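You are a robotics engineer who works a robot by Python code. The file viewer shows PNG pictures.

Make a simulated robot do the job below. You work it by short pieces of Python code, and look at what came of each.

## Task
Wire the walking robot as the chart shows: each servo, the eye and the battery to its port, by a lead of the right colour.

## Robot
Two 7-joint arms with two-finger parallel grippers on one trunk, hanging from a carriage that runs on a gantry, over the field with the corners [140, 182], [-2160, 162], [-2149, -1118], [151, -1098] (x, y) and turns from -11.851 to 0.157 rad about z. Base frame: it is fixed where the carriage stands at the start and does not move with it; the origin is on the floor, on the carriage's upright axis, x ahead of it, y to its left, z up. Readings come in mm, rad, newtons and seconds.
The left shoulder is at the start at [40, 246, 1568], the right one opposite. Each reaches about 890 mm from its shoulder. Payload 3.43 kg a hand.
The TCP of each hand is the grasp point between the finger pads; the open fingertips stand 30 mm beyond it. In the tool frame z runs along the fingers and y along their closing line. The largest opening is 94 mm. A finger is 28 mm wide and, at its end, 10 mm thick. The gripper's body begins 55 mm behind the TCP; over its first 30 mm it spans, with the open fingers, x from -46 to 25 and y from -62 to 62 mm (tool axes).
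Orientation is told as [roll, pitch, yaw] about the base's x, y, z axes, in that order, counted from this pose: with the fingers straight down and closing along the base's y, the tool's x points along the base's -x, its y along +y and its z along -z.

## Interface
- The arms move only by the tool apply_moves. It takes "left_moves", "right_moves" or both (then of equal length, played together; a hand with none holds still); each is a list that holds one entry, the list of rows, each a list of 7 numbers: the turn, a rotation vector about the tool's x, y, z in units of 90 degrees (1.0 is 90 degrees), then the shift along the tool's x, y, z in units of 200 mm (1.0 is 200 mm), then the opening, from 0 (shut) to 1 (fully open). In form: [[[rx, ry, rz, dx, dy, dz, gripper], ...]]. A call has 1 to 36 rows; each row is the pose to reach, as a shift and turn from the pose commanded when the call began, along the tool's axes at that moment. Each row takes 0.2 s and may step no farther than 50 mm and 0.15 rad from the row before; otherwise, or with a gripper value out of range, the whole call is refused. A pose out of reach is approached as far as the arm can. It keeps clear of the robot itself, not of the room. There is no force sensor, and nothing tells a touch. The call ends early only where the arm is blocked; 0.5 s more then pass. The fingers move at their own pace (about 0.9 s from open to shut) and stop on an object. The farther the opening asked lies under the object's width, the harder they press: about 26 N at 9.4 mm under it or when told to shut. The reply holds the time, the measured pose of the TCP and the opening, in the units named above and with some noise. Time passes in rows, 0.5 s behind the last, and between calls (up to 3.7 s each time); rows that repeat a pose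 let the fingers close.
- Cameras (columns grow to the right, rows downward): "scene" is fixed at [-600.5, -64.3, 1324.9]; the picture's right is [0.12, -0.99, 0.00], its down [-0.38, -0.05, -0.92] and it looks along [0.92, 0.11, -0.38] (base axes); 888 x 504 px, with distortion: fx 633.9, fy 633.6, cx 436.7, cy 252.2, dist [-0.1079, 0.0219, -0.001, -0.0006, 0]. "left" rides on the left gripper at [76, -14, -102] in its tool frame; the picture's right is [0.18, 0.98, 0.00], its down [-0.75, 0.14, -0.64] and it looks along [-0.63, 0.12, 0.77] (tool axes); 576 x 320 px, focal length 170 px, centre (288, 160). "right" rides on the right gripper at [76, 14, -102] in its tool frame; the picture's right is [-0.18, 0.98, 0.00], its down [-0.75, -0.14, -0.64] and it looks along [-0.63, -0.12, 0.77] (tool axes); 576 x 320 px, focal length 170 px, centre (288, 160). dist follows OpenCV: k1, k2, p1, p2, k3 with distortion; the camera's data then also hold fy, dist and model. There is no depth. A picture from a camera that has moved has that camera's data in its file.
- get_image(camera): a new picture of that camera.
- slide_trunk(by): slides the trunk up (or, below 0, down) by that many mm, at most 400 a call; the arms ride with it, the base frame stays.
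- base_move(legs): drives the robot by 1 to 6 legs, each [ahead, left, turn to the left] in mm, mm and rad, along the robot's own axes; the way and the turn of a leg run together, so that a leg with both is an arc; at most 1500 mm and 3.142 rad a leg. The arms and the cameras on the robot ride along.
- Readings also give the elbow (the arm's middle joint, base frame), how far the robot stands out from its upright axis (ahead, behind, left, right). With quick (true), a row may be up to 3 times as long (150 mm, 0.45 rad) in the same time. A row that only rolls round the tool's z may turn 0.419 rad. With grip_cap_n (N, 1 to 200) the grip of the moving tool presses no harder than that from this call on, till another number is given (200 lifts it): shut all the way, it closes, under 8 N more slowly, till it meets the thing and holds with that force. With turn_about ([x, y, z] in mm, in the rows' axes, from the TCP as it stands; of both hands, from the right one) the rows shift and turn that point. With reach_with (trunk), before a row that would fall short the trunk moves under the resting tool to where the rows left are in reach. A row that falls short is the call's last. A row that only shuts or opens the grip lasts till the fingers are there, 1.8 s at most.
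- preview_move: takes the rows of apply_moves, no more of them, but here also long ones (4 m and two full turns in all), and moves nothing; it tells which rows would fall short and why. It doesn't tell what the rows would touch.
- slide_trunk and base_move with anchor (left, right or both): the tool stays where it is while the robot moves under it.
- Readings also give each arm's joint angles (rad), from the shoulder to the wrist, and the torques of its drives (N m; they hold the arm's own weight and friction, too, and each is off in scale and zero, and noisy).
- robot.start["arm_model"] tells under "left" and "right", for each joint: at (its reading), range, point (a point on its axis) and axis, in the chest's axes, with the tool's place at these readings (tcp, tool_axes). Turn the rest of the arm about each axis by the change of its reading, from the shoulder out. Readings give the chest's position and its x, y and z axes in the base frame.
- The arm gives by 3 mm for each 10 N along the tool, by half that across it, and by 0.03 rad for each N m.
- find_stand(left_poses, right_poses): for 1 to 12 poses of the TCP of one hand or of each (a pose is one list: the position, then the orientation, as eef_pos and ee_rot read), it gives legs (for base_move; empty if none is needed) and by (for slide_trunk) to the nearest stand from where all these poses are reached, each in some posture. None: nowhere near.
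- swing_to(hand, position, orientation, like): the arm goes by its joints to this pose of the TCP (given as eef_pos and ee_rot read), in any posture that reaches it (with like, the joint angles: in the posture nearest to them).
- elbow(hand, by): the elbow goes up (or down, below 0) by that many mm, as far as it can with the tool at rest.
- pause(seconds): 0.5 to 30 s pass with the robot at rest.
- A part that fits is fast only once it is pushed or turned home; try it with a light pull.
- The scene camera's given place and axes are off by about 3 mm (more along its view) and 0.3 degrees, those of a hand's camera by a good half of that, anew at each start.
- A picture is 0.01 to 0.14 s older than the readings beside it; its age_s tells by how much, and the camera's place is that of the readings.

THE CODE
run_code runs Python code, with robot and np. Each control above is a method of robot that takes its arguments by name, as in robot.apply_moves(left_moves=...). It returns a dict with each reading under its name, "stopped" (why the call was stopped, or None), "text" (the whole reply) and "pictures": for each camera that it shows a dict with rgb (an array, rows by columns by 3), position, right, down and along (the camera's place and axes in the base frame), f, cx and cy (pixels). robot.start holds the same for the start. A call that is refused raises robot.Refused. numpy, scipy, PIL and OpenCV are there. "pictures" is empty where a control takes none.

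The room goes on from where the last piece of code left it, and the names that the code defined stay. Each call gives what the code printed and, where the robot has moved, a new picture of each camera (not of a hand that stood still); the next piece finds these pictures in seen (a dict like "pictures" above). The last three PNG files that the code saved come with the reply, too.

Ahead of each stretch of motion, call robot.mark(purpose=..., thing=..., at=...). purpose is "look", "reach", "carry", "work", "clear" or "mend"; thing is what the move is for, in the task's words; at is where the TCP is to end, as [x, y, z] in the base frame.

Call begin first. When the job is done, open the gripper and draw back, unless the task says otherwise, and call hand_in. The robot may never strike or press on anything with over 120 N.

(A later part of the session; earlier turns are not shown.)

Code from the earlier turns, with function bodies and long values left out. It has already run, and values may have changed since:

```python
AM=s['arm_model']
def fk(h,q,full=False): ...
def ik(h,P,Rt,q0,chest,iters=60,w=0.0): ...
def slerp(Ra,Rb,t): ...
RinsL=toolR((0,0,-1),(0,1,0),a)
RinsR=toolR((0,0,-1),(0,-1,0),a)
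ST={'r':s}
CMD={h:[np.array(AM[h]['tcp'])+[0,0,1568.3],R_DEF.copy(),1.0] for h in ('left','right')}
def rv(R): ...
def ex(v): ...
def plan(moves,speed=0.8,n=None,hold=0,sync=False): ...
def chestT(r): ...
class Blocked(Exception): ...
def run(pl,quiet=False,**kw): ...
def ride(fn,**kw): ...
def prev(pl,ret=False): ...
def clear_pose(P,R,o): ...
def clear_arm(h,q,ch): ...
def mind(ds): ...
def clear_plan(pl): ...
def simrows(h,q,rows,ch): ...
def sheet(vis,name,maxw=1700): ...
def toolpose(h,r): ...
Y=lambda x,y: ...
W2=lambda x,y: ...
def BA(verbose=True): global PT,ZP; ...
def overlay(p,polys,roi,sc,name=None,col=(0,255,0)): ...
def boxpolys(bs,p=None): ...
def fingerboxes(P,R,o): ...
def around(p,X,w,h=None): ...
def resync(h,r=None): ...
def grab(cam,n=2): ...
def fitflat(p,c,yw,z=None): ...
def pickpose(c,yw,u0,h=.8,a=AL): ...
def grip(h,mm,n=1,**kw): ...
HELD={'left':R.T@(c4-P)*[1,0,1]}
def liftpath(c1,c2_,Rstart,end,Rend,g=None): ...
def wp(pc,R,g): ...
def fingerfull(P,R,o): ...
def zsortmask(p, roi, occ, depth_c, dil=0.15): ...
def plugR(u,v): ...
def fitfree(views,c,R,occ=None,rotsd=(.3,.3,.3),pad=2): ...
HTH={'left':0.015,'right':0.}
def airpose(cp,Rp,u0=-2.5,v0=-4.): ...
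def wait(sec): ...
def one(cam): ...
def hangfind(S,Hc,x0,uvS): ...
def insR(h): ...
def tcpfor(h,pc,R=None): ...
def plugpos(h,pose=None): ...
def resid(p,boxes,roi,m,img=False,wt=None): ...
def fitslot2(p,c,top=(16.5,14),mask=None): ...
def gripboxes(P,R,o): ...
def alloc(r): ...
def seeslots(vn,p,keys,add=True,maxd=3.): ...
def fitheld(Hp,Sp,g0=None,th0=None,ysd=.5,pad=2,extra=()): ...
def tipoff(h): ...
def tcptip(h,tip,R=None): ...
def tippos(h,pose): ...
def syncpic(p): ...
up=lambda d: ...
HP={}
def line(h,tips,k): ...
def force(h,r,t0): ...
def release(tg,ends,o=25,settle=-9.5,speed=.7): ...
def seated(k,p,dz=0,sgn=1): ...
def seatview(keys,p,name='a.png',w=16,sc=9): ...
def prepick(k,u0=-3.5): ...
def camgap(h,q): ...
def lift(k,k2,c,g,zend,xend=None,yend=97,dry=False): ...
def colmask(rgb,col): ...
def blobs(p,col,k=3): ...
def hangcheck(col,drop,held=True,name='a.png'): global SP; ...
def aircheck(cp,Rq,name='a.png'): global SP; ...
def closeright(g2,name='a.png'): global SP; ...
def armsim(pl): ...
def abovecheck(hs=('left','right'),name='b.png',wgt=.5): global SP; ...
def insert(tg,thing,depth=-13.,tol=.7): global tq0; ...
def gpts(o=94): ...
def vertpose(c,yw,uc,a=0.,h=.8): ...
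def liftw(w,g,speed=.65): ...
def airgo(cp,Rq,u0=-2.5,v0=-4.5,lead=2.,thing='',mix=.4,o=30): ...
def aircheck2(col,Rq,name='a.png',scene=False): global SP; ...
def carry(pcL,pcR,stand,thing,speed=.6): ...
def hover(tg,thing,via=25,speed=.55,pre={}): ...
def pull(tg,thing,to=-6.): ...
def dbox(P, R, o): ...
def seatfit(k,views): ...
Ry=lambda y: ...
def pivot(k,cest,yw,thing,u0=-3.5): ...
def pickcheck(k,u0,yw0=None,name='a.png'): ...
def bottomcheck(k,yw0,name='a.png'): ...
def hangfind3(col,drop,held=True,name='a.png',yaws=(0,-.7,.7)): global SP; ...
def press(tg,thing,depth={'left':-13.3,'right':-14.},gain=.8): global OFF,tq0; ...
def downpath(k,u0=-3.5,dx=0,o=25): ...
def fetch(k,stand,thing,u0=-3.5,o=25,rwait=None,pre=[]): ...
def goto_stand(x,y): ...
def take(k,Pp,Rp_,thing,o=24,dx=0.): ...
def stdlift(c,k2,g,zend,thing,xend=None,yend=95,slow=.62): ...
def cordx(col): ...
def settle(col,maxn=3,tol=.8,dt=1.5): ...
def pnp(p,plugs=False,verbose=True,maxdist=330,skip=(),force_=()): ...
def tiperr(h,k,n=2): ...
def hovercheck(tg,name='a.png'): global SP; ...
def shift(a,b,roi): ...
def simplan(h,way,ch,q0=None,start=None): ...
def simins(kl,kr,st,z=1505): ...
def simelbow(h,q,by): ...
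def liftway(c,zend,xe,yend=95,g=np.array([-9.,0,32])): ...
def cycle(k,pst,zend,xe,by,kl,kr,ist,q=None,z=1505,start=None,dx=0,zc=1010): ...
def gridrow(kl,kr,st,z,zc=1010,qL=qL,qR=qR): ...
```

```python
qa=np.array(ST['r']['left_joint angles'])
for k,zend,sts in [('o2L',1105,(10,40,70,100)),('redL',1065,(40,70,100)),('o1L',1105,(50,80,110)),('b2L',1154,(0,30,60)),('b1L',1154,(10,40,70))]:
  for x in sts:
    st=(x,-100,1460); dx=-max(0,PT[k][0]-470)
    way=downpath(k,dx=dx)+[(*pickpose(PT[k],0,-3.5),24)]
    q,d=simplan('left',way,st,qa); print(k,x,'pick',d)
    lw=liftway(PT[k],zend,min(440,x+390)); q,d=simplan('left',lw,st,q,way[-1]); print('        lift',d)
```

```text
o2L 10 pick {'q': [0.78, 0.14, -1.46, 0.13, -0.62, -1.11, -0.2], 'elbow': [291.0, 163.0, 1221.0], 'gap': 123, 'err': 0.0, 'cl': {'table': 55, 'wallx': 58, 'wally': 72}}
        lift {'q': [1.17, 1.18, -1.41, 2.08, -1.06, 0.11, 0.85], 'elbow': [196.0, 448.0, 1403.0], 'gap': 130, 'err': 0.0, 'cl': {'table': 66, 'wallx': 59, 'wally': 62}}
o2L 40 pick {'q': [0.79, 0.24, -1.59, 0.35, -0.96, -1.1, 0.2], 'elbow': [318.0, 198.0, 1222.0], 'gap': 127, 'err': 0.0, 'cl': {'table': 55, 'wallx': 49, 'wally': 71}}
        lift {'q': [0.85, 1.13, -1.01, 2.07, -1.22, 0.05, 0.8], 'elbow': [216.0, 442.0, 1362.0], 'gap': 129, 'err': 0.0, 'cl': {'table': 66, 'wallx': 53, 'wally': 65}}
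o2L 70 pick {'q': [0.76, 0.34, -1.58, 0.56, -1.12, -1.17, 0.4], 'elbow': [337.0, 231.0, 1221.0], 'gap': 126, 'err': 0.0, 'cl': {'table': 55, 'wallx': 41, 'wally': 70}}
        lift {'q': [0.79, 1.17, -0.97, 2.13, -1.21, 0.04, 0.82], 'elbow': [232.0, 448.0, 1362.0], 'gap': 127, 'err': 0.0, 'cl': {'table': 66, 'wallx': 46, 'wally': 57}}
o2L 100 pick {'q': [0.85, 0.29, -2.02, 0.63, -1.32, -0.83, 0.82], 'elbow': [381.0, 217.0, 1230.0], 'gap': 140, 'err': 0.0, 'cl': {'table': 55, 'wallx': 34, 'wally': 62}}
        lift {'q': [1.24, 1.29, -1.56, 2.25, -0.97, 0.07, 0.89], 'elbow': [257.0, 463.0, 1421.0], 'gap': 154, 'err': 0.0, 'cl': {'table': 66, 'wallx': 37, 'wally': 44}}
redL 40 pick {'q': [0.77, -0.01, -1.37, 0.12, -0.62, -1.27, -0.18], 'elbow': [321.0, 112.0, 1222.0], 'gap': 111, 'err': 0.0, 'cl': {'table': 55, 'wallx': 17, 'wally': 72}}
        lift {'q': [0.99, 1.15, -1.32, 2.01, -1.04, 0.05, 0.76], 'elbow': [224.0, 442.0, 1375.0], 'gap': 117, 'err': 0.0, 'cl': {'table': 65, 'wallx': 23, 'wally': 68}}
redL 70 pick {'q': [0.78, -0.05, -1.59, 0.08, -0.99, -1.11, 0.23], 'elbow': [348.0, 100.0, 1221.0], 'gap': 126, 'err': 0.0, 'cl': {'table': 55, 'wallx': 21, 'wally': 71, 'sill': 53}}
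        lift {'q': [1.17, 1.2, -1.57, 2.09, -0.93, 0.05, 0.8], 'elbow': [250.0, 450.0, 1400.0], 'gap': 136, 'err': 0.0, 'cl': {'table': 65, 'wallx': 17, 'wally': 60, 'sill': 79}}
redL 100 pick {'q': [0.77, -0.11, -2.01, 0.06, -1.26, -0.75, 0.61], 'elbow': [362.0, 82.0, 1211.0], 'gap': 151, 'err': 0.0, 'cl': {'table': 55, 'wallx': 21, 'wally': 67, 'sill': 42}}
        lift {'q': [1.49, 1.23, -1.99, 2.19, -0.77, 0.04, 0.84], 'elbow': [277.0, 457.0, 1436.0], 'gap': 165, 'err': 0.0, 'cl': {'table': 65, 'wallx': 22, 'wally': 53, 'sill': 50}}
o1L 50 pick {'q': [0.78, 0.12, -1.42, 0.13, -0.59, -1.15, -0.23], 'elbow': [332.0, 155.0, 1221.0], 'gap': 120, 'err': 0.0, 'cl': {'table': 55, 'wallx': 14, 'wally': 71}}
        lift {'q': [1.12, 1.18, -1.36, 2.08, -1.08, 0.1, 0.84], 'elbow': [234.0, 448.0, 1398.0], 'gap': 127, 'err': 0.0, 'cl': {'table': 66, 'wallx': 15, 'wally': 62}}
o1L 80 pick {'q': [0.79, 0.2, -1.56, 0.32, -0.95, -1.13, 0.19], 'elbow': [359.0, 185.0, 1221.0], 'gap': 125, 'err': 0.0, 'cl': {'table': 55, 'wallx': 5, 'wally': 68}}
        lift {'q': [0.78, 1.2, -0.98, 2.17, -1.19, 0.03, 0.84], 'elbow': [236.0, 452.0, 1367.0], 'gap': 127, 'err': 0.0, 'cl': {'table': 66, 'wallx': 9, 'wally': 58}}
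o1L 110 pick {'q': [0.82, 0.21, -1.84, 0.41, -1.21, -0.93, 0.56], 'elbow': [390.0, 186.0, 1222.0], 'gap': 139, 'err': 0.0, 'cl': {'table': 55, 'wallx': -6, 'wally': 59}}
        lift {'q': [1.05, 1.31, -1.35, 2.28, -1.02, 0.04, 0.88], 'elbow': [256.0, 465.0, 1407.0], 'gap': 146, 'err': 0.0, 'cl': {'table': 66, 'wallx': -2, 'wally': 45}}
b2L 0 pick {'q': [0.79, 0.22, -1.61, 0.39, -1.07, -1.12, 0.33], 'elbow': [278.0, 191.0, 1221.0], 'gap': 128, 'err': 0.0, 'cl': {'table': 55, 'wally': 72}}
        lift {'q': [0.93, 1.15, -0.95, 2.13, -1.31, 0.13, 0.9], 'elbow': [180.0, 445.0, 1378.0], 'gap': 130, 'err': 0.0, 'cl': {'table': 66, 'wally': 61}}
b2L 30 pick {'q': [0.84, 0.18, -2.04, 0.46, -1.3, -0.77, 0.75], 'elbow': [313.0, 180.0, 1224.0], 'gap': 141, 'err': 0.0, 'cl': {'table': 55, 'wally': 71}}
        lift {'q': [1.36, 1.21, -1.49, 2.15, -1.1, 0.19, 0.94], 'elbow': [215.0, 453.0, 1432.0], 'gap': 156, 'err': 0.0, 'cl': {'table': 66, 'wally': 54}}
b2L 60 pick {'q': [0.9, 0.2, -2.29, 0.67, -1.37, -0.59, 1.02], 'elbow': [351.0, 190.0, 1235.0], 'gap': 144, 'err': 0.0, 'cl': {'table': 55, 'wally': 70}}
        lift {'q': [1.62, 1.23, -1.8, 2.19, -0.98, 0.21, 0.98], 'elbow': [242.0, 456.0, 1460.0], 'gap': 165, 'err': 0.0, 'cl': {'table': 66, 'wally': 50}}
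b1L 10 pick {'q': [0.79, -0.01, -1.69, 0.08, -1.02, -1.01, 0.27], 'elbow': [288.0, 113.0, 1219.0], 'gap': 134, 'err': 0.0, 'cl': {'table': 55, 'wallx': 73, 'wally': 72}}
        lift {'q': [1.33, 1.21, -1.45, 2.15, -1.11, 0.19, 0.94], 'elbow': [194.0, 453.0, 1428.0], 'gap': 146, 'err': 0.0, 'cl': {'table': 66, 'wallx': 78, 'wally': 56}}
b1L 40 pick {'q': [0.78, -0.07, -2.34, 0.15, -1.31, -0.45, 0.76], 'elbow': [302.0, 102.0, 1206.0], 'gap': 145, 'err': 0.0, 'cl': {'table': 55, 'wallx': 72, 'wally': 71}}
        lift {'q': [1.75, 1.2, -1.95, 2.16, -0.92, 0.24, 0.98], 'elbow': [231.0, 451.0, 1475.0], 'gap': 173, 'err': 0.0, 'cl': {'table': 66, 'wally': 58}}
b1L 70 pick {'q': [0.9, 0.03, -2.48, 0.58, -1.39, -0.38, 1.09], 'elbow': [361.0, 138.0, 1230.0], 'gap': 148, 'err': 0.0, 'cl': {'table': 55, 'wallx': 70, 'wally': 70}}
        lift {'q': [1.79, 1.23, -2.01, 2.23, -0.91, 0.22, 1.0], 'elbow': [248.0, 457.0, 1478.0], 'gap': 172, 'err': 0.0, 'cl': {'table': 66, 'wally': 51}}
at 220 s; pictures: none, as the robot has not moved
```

```python
def goto_anchor(x,y,anchor):
    c,A=chestT(ST['r']); yaw=np.arctan2(A[1,0],A[0,0]); tr=-yaw if abs(yaw)>.012 else 0.; dw=np.array([x-c[0],y-c[1],0]); d=ex([0,0,yaw+tr/2]).T@dw
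    for h in CMD:
        if h==anchor or anchor=='both': continue
        P,R=toolpose(h,ST['r']); cl=mind([clear_pose(P+dw*t,R,ST['r'][h+'_opening']) for t in np.linspace(0,1,8)])
        if min(cl.values())<15: raise Blocked('base move: %s %s'%(h,cl))
    r=ride(robot.base_move,legs=[[float(d[0]),float(d[1]),float(tr)]],anchor=anchor); resync('left'); resync('right'); return r
thing='orange lead for servo A and port 1'
robot.mark(purpose='reach',thing=thing,at=pickpose(PT['o2L'],0,-3.5)[0].tolist())
r=goto_anchor(70,-100,'right'); print(r['text'])
r=ride(robot.slide_trunk,by=-45); resync('left'); resync('right'); print(r['chest position'],r['left_eef_pos'],r['right_eef_pos'])
pl=plan({'left':downpath('o2L',-3.5,dx=-45,o=25),'right':[((440,-50,950),RinsR,32)]},speed=.75); t=prev(pl); a=armsim(pl); cl=clear_plan(pl); print(cl,a,t)
print(simrows('left',np.array(ST['r']['left_joint angles']),pl['left'],ST['r']['chest position'])[1])
if 'every row' not in t or 'short' in t or a['left'][2]<78 or min(cl['left'].values())<12 or min(cl['right'].values())<12: raise Blocked('plan')
r=run(pl); Pp,Rp_=pickcheck('o2L',-3.5)
print(clear_arm('left',np.array(r['left_joint angles']),np.array(r['chest position'])))
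```

```text
left [ 433.7  177.1 1005.1] err [ 0.28 -1.82 -0.8 ] rot err [ 1.  6. -6.] open 29.1 q [0.478, 1.117, -1.044, 1.761, -0.939, 0.002, 0.354] el [210.3, 437.7, 1357.4]
right [ 280.7  -49.3 1001.1] err [-262.5    46.87    0.2 ] rot err [-5.  3.  4.] open 29.9 q [0.059, 0.394, -0.967, 1.96, -0.962, -0.927, 0.473] el [151.8, -452.2, 1187.8]
t 226.4 chest [77.3, -99.5, 1505.8] stopped None
[[1.0, -0.0008, -0.0001], [0.0008, 1.0, 0.0001], [0.0001, -0.0001, 1.0]]
t: 226.4
left_eef_pos: [433.7, 177.1, 1005.1]
left_ee_rot: [-0.007, -0.523, -1.574]
left_opening: 29.1
left_joint angles: [0.478, 1.117, -1.044, 1.761, -0.939, 0.002, 0.354]
left_joint torques: [11.22, 11.05, 7.49, 4.23, 0.44, 0.49, 0.04]
left_elbow: [210.3, 437.7, 1357.4]
right_eef_pos: [280.7, -49.3, 1001.1]
right_ee_rot: [0.004, -0.519, 1.572]
right_opening: 29.9
right_joint angles: [0.059, 0.394, -0.967, 1.96, -0.962, -0.927, 0.473]
right_joint torques: [5.34, -1.79, 2.28, 7.79, 0.18, 0.25, 0.11]
right_elbow: [151.8, -452.2, 1187.8]
trunk travel left (down, up): [-658.0, 123.0]
robot x, y, heading: [80.9, -102.5, -0.002]
stands out: [407.0, 94.0, 617.0, 428.0]
chest position: [77.3, -99.5, 1505.8]
chest axes: [[1.0, -0.0008, -0.0001], [0.0008, 1.0, 0.0001], [0.0001, -0.0001, 1.0]]
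left [432.6 177.3 961.2] err [-0.85  0.82  0.27] rot err [ 0. -2.  2.] open 29.1 q [0.476, 1.115, -1.042, 1.759, -0.939, 0.002, 0.353] el [211.9, 440.3, 1314.4]
right [281.  -49.9 955.3] err [-0.5  -0.66 -1.55] rot err [-0. -1.  0.] open 29.9 q [0.059, 0.396, -0.969, 1.958, -0.958, -0.927, 0.471] el [153.7, -452.1, 1141.7]
t 227.6 chest [77.8, -100.1, 1461.2] stopped None
[[1.0, -0.0008, 0.0], [0.0008, 1.0, 0.0], [0.0, 0.0, 1.0]]
[77.8, -100.1, 1461.2] [432.6, 177.3, 961.2] [281.0, -49.9, 955.3]
{'left': {'table': 37, 'wallx': 74, 'wally': 196, 'sill': 237, 'walker': 131, 'chart': 27}, 'right': {'table': 98, 'wallx': 138, 'wally': 608, 'sill': 66, 'walker': 67, 'chart': 422}} {'left': ([0.78, 0.52, -1.45, 0.89, -1.4, -1.2, 0.61], [337.0, 287.0, 1243.0], 126), 'right': ([0.36, 0.25, -0.83, 1.56, -1.15, -0.72, 0.45], [254.0, -408.0, 1156.0], 143)} every row is in reach
{'table': 106, 'wallx': 39, 'wally': 67, 'sill': 214, 'walker': 193, 'chart': 153}
left [504.4 353.4 885.1] err [ 0.29 -0.43 -1.08] rot err [ 3.  1. -0.] open 24.9 q [0.766, 0.518, -1.433, 0.894, -1.393, -1.222, 0.597] el [338.1, 287.5, 1240.0]
right [440.4 -49.8 950.2] err [0.4 0.2 0.2] rot err [-5.  3.  1.] open 31.5 q [0.363, 0.25, -0.836, 1.559, -1.157, -0.721, 0.468] el [257.5, -408.4, 1157.7]
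t 232.0 chest [77.7, -100.1, 1461.1] stopped None
left pnp [ 0. -0.  0.  0.  0.  0.]  []
o2L [504.78 380.26 823.85] 0.018 move [  0.72   4.81 -37.25]
{'table': 105.17375622897634, 'wallx': 39.84149268180715, 'wally': 223.05403775259094, 'sill': 214.65455512589972, 'walker': 192.36794892783016, 'chart': 153.42195004515875}
at 232 s; pictures: scene, right, left, a.png
```

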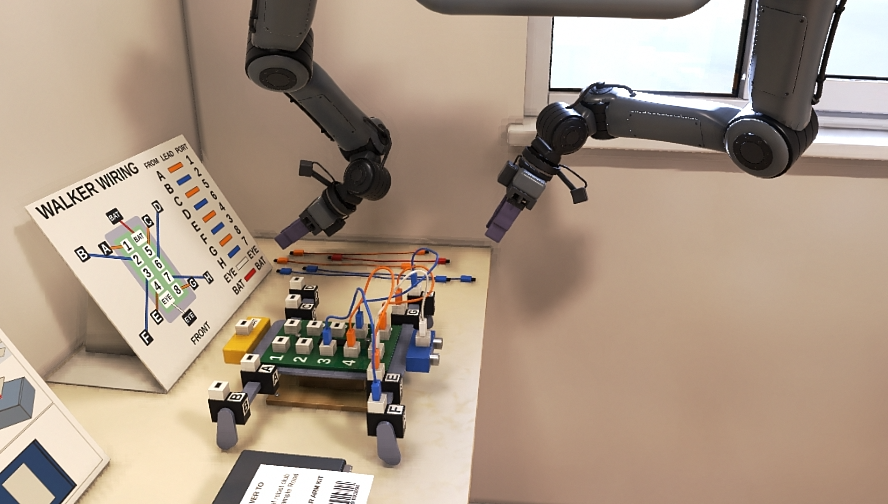

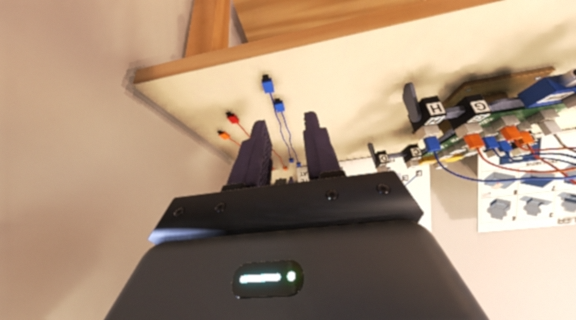

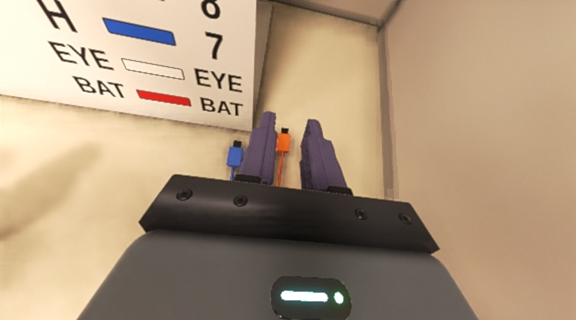

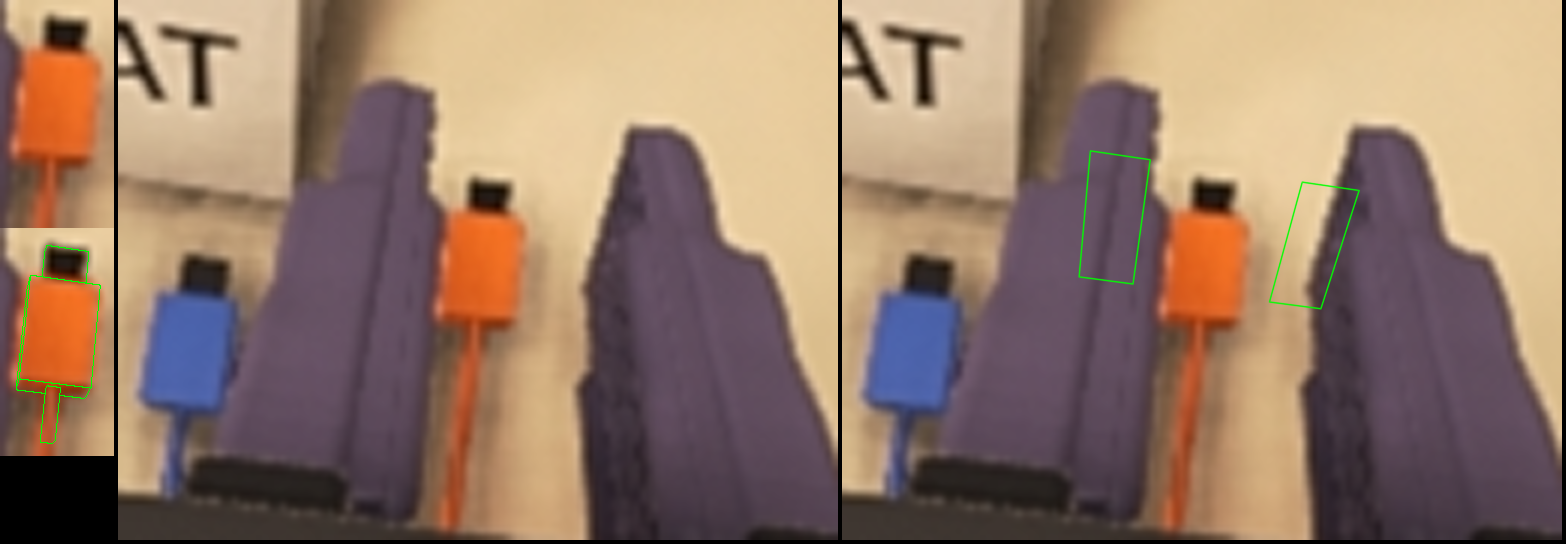

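```python
WALLPIC=HP['left']
c,g=take('o2L',Pp,Rp_,thing,o=24)
_lw=liftw
def liftw(w,g,speed=.65,minwall=22):
    pl=_lw(w,g,speed); cl=simrows('left',np.array(ST['r']['left_joint angles']),pl['left'],ST['r']['chest position'])[1]; print('arm clearance',cl)
    if min(cl.values())<minwall: raise Blocked('arm clearance')
    return pl
r=stdlift(c,'o2R',g,1105,thing,xend=440)
```

```text
{'left': ([0.74, 0.35, -1.53, 0.57, -1.13, -1.2, 0.4], [341.0, 234.0, 1220.0], 123)} every row is in reach
[0.742, 0.354, -1.529, 0.567, -1.119, -1.204, 0.398] 24.0
c1 height -0.47 u0 -3.17 side 0.46 yaw diff -0.009 g [-8.89  0.46 30.71]
opening 12.7
29 {'left': {'table': 5, 'wallx': 72, 'wally': 171, 'sill': 189, 'walker': 164, 'chart': 24}} {'left': ([0.72, 1.17, -0.91, 2.16, -1.22, 0.02, 0.83], [234.0, 449.0, 1358.0], 124)} every row is in reach
arm clearance {'table': 62, 'wallx': 42, 'wally': 56, 'sill': 209, 'walker': 183, 'chart': 135}
left [ 440.2  119.5 1128.2] err [0.2  1.68 0.45] rot err [-3. -2. -1.] open 12.7 q [0.74, 1.183, -0.934, 2.155, -1.204, 0.033, 0.819] el [231.6, 449.9, 1361.0]
t 240.9 chest [77.7, -100.1, 1461.5] stopped None
at 241 s; pictures: scene, left, a.png
```

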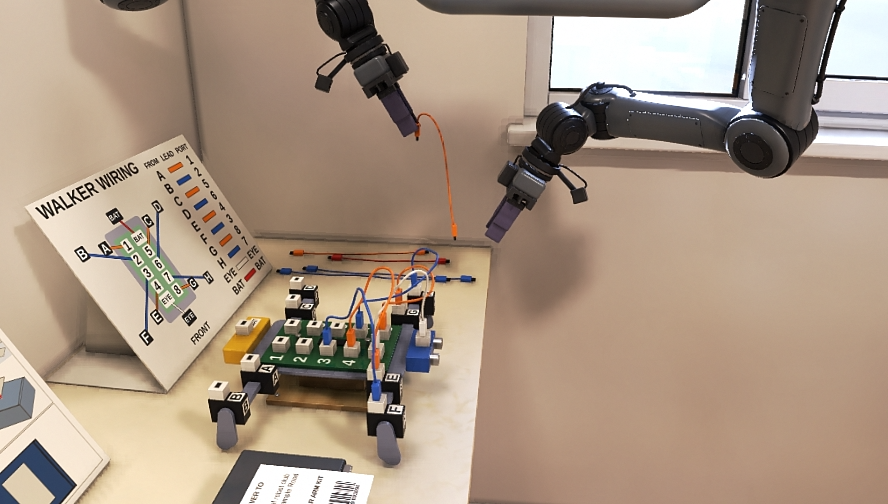

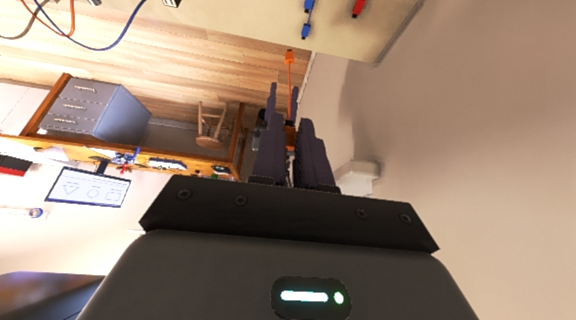

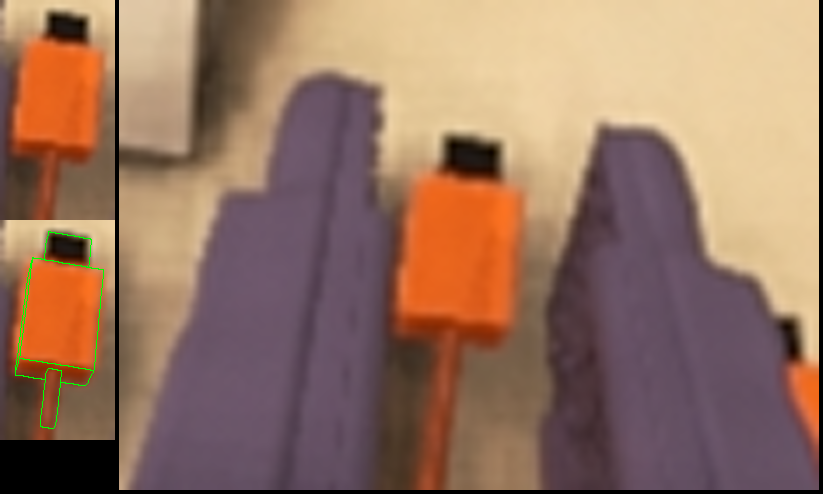

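```python
settle('o'); cp,Rq=hangfind3('o',188,yaws=(0,),name='b.png'); print(cp,HELD,HTH)
```

```text
cord 21.71 21.0 t 244.2
left held [-8.36  0.68 31.18] th 0.011 tip [ 0.41  0.68 45.98] sd [0.16 0.12 0.17 0.02] 9.4
  try 0 10.2 [446.55  56.29 921.2 ] yaw 0.07 u [-0.01 -0.01 -1.  ]
[446.55  56.29 921.2 ] {'left': array([-8.36,  0.68, 31.18]), 'right': array([-8.26,  0.42, 32.09])} {'left': np.float64(0.01140979840763241), 'right': np.float64(-0.031055909964755136)}
at 244 s; pictures: scene, b.png
```

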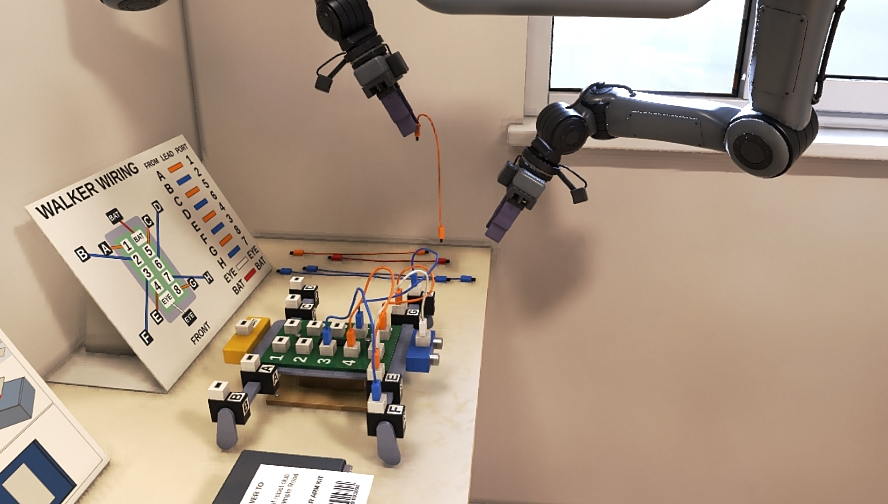

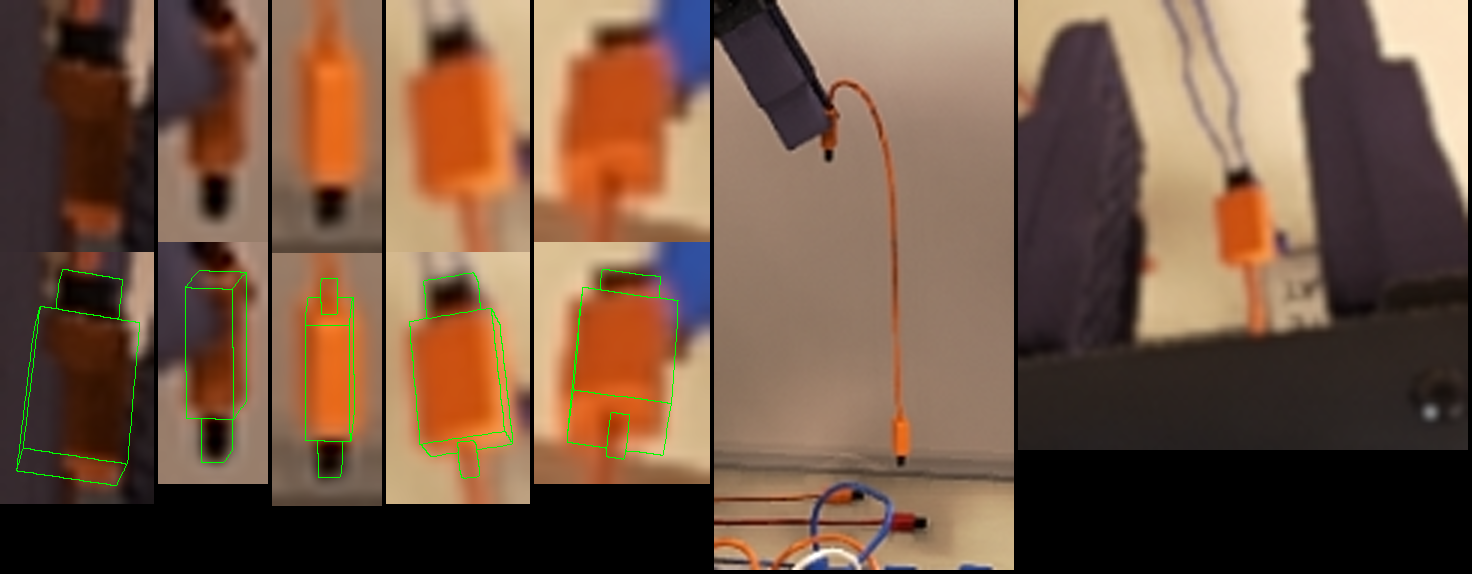

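```python
cp,Rq=airgo(cp,Rq,thing=thing,mix=.5,lead=2.,o=29,u0=-3,v0=-3.5)
cp,Rq2,g2=aircheck2('o',Rq,scene=True)
```

```text
{'right': {'table': 90, 'wallx': 126, 'wally': 519, 'sill': 58, 'walker': 141, 'chart': 334}} {'right': ([0.45, 0.04, -0.93, 1.31, -1.05, -0.75, 0.38], [283.0, -334.0, 1164.0], 152)} every row is in reach
right [447.8  39.9 942.8] err [ 0.37  1.5  -0.18] rot err [ 3. -8. -3.] open 29.3 q [0.45, 0.04, -0.935, 1.312, -1.03, -0.747, 0.379] el [280.6, -336.6, 1163.9]
t 246.2 chest [77.7, -100.1, 1461.6] stopped None
[445.81  59.31 921.55] [array([-0.1,  0. ]), array([-0.1, -0. ])] [446.65  62.09 921.4 ]
plug [446.4   58.62 920.42   0.    -0.25   0.02] g [-4.51  0.37 29.13] u0 -4.0 v0 -5.0 rot in hand [-0.14  0.01 -0.25] [0.05 0.11 0.08 0.01 0.02 0.  ]
at 246 s; pictures: scene, right, a.png
```

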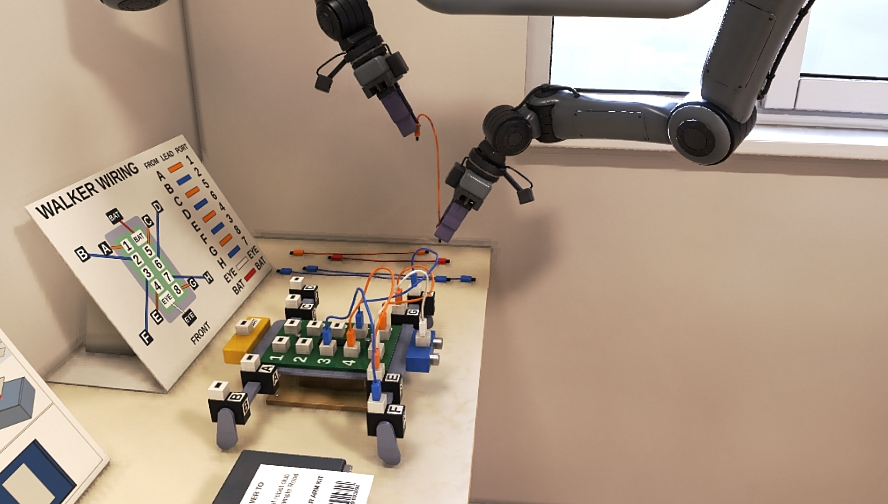

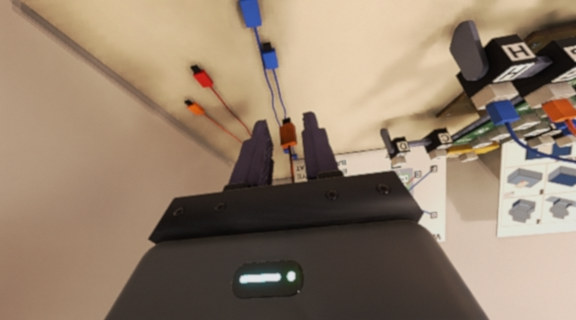

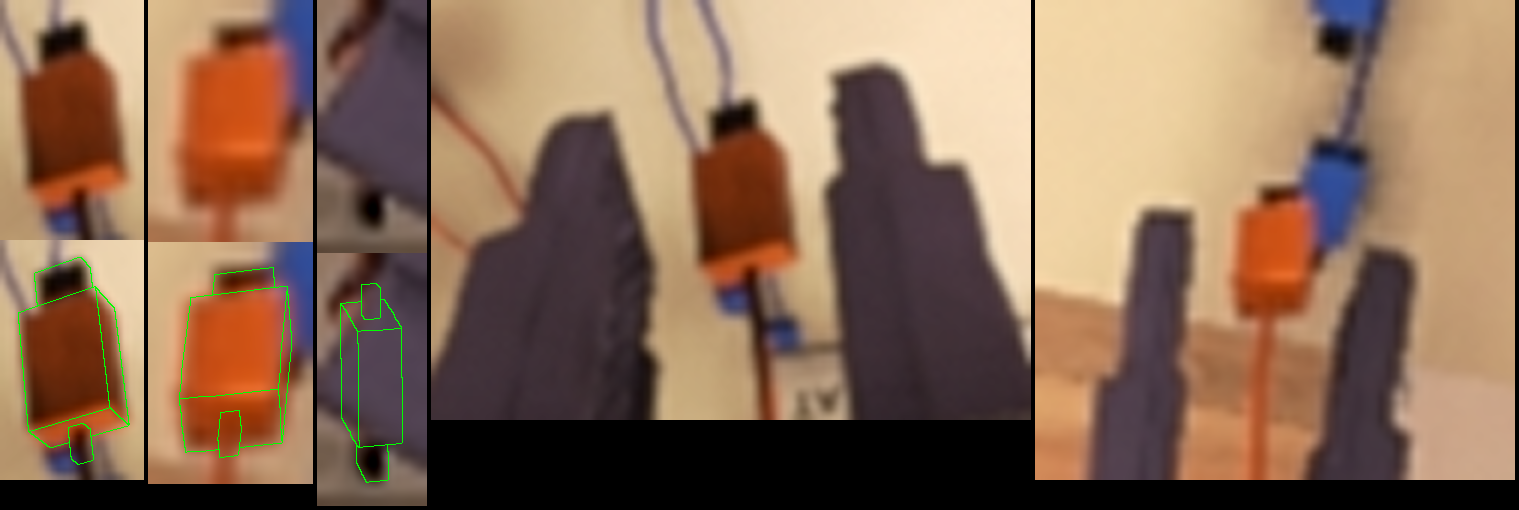

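```python
closeright(g2,'b.png'); print(HELD,HTH)
```

```text
opening 14.3
right held [-4.3   0.14 28.72] th -0.011 tip [ 4.14  0.14 43.7 ] sd [0.26 0.13 0.31 0.02] 12.9
u0 -3.7 v0 -5.4
{'left': array([-8.36,  0.68, 31.18]), 'right': array([-4.3 ,  0.14, 28.72])} {'left': np.float64(0.01140979840763241), 'right': np.float64(-0.01052372417743032)}
at 247 s; pictures: scene, right, b.png
```

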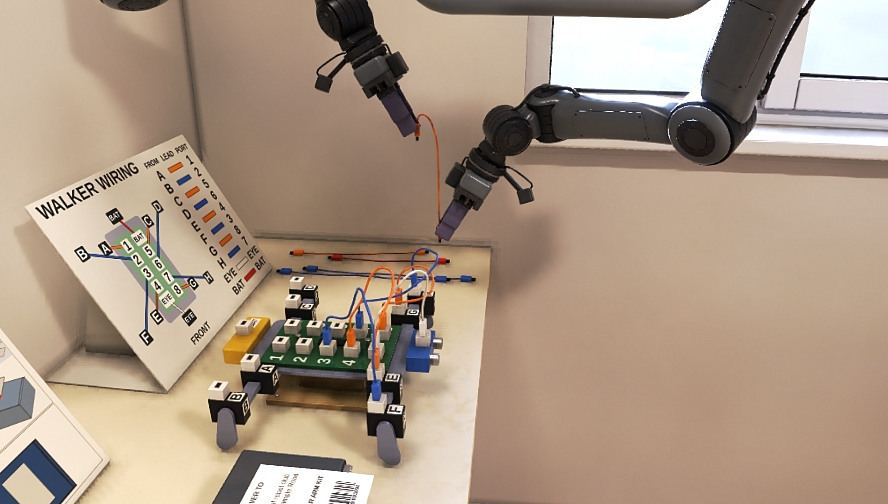

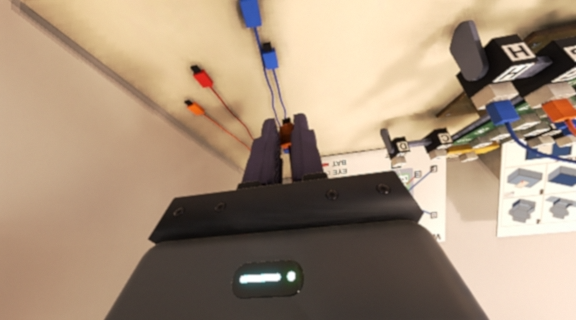

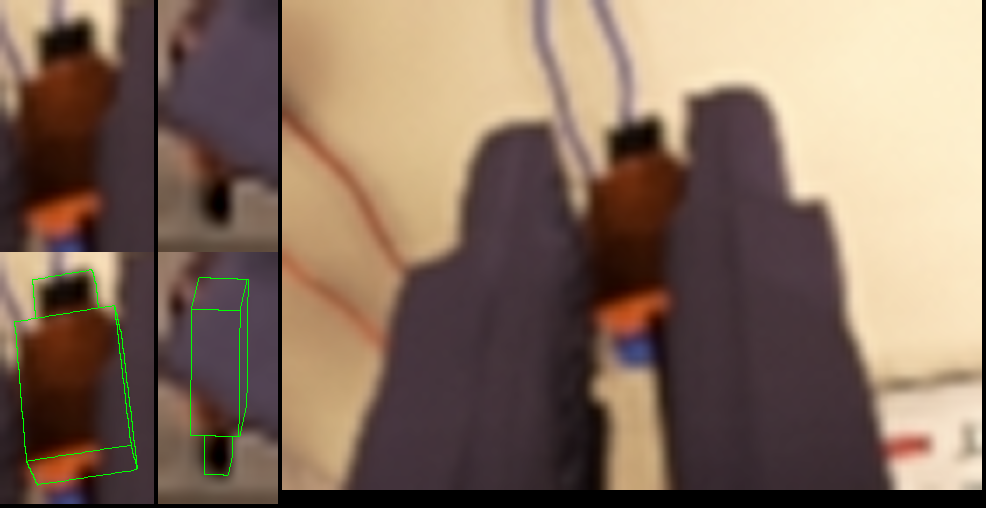

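```python
p=grab('right',3); SP=grab('scene',3); print(ST['r']['t'],ST['r']['right_opening'],p['r']['right_opening'])
HP['right']=p; pnp(p,True,verbose=False); P,R=p['tp']
sheet([overlay(p,[],around(p,P+R@[0,0,20],40,35),10),overlay(SP,[],around(SP,plugpos('right'),25),12)],'b.png')
```

```text
247.0 14.3 14.3
at 247 s; pictures: b.png
```

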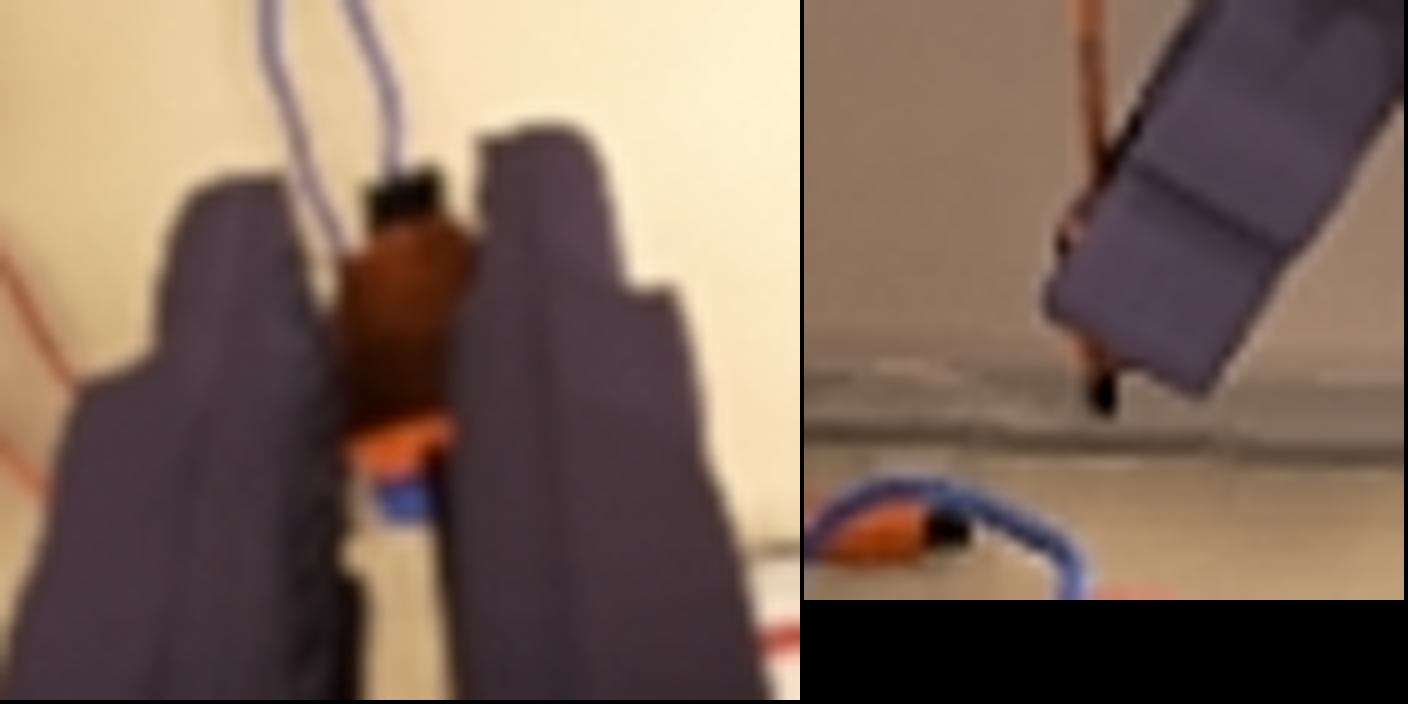

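```python
cpl=P+R@np.array([-4.4,0.1,28.9]); Rq3=plugR((0,0,-1),ex([0,0,.30])@[0,-1,0]); syncpic(HP['right'])
Pn,Rn=airpose(cpl,Rq3,-3.8,-4.5); print(Pn-P,rv(Rn@R.T))
robot.mark(purpose='mend',thing=thing,at=Pn.tolist())
P0,R0=CMD['right'][:2]
rows=[(P0,R0,22/94)]+[(P0+(Pn-P0)*t,slerp(R0,Rn,t),22/94) for t in (.25,.65,1)]
pl={'right':rows}; print(prev(pl)); r=run(pl)
cp,Rq2,g2=aircheck2('o',Rq3,scene=True)
```

```text
[ 4.92  0.01 -0.09] [0.   0.   0.27]
every row is in reach
right [452.4  38.1 941.3] err [ 0.13 -2.18 -1.99] rot err [0. 5. 5.] open 22.1 q [0.571, -0.014, -0.955, 1.133, -1.182, -0.611, 0.215] el [315.1, -317.0, 1184.8]
t 248.9 chest [77.6, -100.1, 1461.5] stopped None
[445.41  59.64 920.66] [array([-0.4,  0. ]), array([-0.2, -0. ])] [446.7   59.87 920.85]
plug [445.99  59.29 920.08  -0.01  -0.1    0.02] g [-7.31  0.85 30.5 ] u0 -3.8 v0 -1.9 rot in hand [-0.03 -0.01 -0.09] [0.06 0.12 0.09 0.01 0.02 0.  ]
at 249 s; pictures: scene, right, a.png
```

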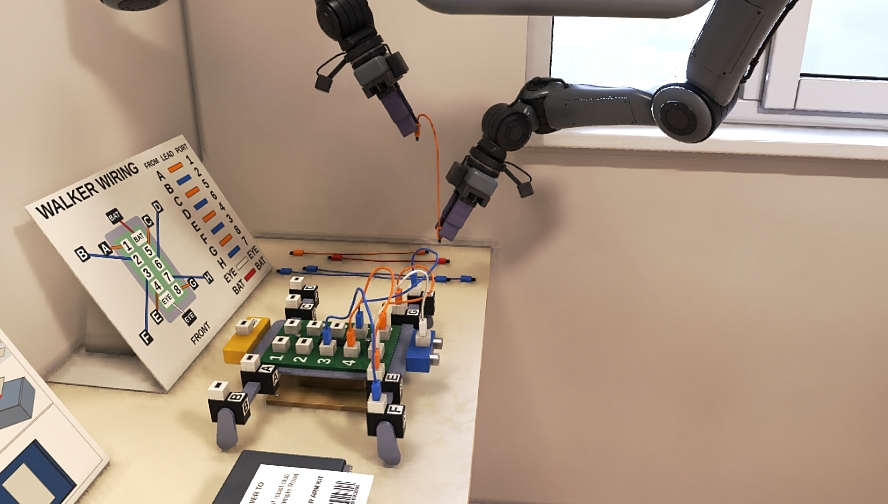

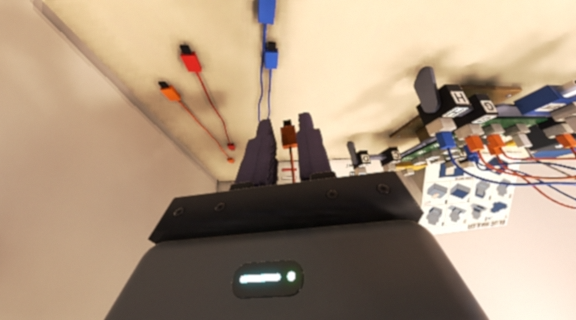

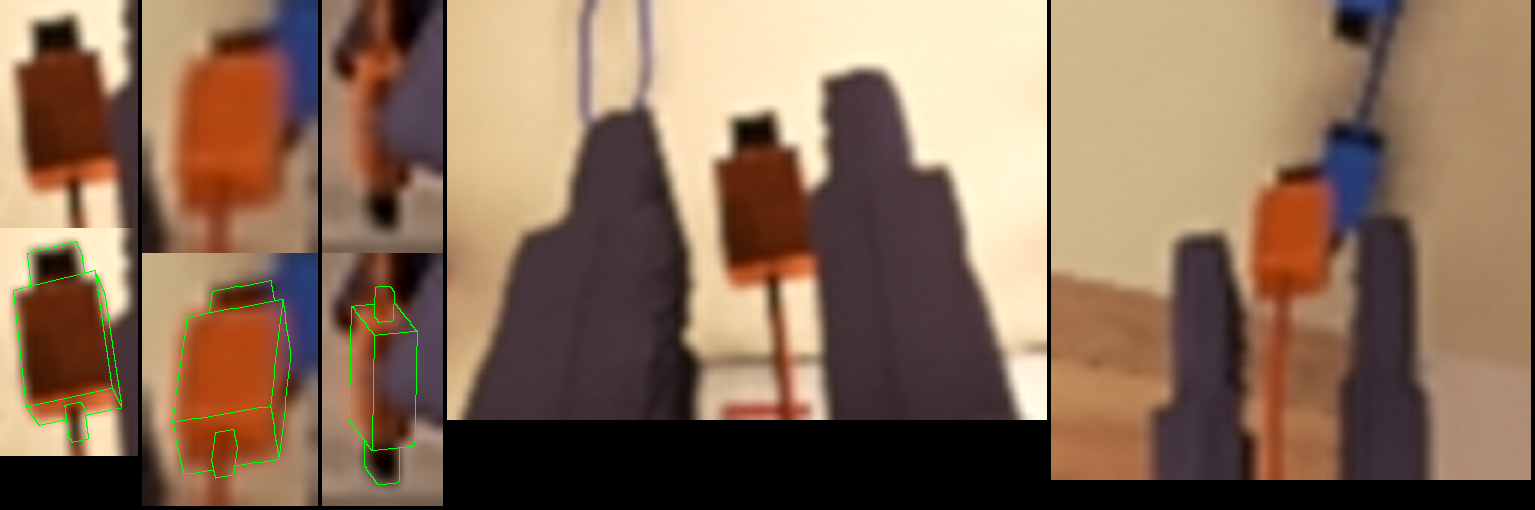

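```python
closeright(g2,'b.png'); print(HELD,HTH)
```

```text
opening 12.9
right held [-7.19  0.08 30.17] th -0.009 tip [ 1.27  0.08 45.15] sd [0.22 0.11 0.23 0.02] 12.1
u0 -3.6 v0 -2.2
{'left': array([-8.36,  0.68, 31.18]), 'right': array([-7.19,  0.08, 30.17])} {'left': np.float64(0.01140979840763241), 'right': np.float64(-0.009439163410518592)}
at 250 s; pictures: scene, right, b.png
```

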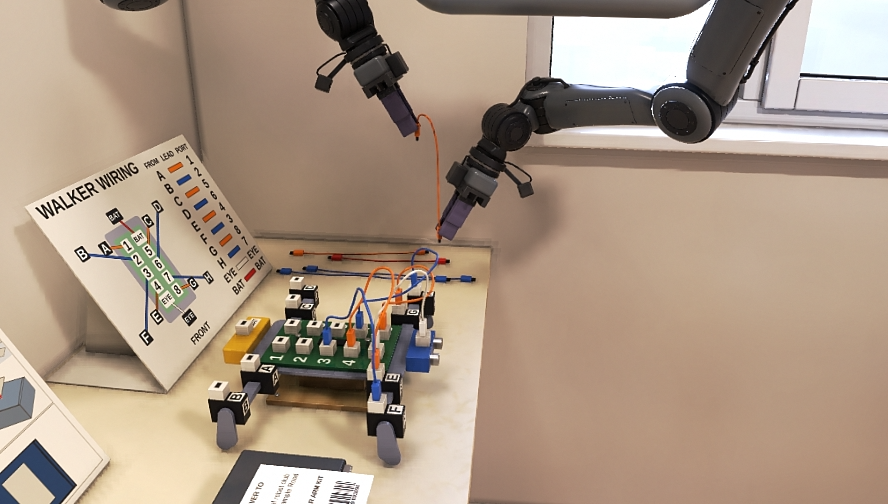

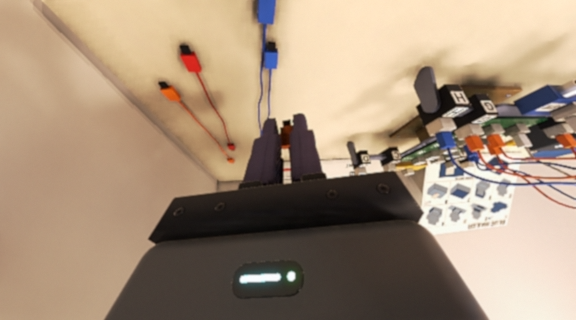

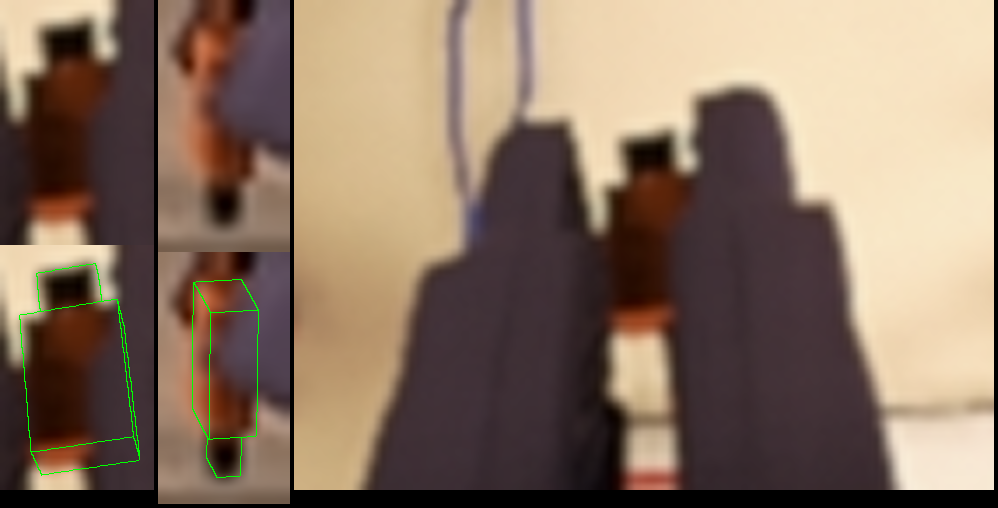

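```python
def carry(pcL,pcR,stand,thing,speed=.6,viaL=[],viaR=[]):
    resync('left'); resync('right'); c=np.array(ST['r']['chest position']); d=np.array([stand[0]-c[0],stand[1]-c[1],0])
    pl=plan({'left':viaL+[tcpfor('left',np.array(pcL)-d)],'right':viaR+[tcpfor('right',np.array(pcR)-d)]},speed=speed)
    t=prev(pl); cl=clear_plan(pl); a=armsim(pl); print(cl,a,t)
    if 'every row' not in t or 'short' in t or min(min(v.values()) for v in cl.values())<15 or a['left'][1][1]+max(0,d[1])>497: raise Blocked(t)
    robot.mark(purpose='carry',thing=thing,at=tcpfor('left',pcL)[0].tolist())
    r=run(pl); so=r['stands out']; print('left side will reach y',stand[1]+so[2])
    if stand[1]+so[2]>575: raise Blocked('wall')
    return goto_stand(*stand)
r=carry((22.5,244,1003),(82.3,226,998),(-185,-102),thing)
abovecheck(name='a.png',wgt=.5); print(HELD,HTH)
```

```text
{'left': {'table': 172, 'wallx': 142, 'wally': 170, 'sill': 196, 'walker': 81, 'chart': 88}, 'right': {'table': 91, 'wallx': 109, 'wally': 351, 'sill': 53, 'walker': 97, 'chart': 216}} {'left': ([0.29, 1.71, -1.22, 2.14, -0.51, 0.19, 0.3], [123.0, 486.0, 1482.0], 184), 'right': ([0.44, -0.32, -1.12, 1.25, -0.94, -1.0, 0.58], [263.0, -213.0, 1184.0], 141)} every row is in reach
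left [ 282.3  268.2 1026.3] err [-2.03 -0.78  0.74] rot err [ 5. -1.  3.] open 12.7 q [0.283, 1.724, -1.22, 2.159, -0.503, 0.176, 0.311] el [120.4, 485.3, 1484.9]
right [ 345.1  207.6 1021.3] err [-0.15  0.8   0.57] rot err [ 2.  3. -5.] open 12.9 q [0.721, -0.293, -1.405, 1.243, -0.972, -0.728, 0.981] el [326.8, -220.9, 1229.1]
t 253.1 chest [77.4, -100.2, 1460.2] stopped None
left side will reach y 552.0
left [  20.4  267.6 1027.7] err [-1.01 -0.76  1.94] rot err [-1. -2.  4.] open 12.7 q [0.283, 1.724, -1.222, 2.155, -0.501, 0.188, 0.309] el [-140.0, 484.0, 1485.6]
right [  83.6  205.2 1020.6] err [ 1.07 -1.19 -0.33] rot err [-0.  3. -3.] open 12.9 q [0.881, -0.302, -1.581, 1.257, -0.925, -0.571, 1.173] el [102.0, -215.7, 1260.4]
t 256.0 chest [-184.3, -101.5, 1460.4] stopped None
[[1.0, 0.0025, -0.0001], [-0.0025, 1.0, 0.0], [0.0001, 0.0, 1.0]]
left pnp [ 1.52 -0.82 -0.97 -0.34 -0.24 -1.08] [] ['C', 'bat', '5', 'A', 'BAT', '6', '1', 'D', 'B', '2']
left held [-8.07  0.74 30.78] th 0.013 tip [ 0.73  0.74 45.55] sd [0.1  0.17 0.11 0.01] 10.4
   tip change [ 0.32  0.05 -0.42]
right pnp [ 1.57  0.1   0.1   0.04 -0.85 -0.1 ] [] ['C', 'bat', '5', 'A', 'BAT', '1', 'D', 'B', '2']
right held [-6.69  0.34 29.94] th -0.035 tip [ 1.37  0.34 45.13] sd [0.19 0.12 0.23 0.02] 12.6
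   tip change [ 0.1   0.26 -0.01]
{'left': array([-8.22,  0.71, 30.98]), 'right': array([-6.94,  0.21, 30.05])} {'left': np.float64(0.01245140341284316), 'right': np.float64(-0.022401897082067388)}
at 256 s; pictures: scene, right, left, a.png
```

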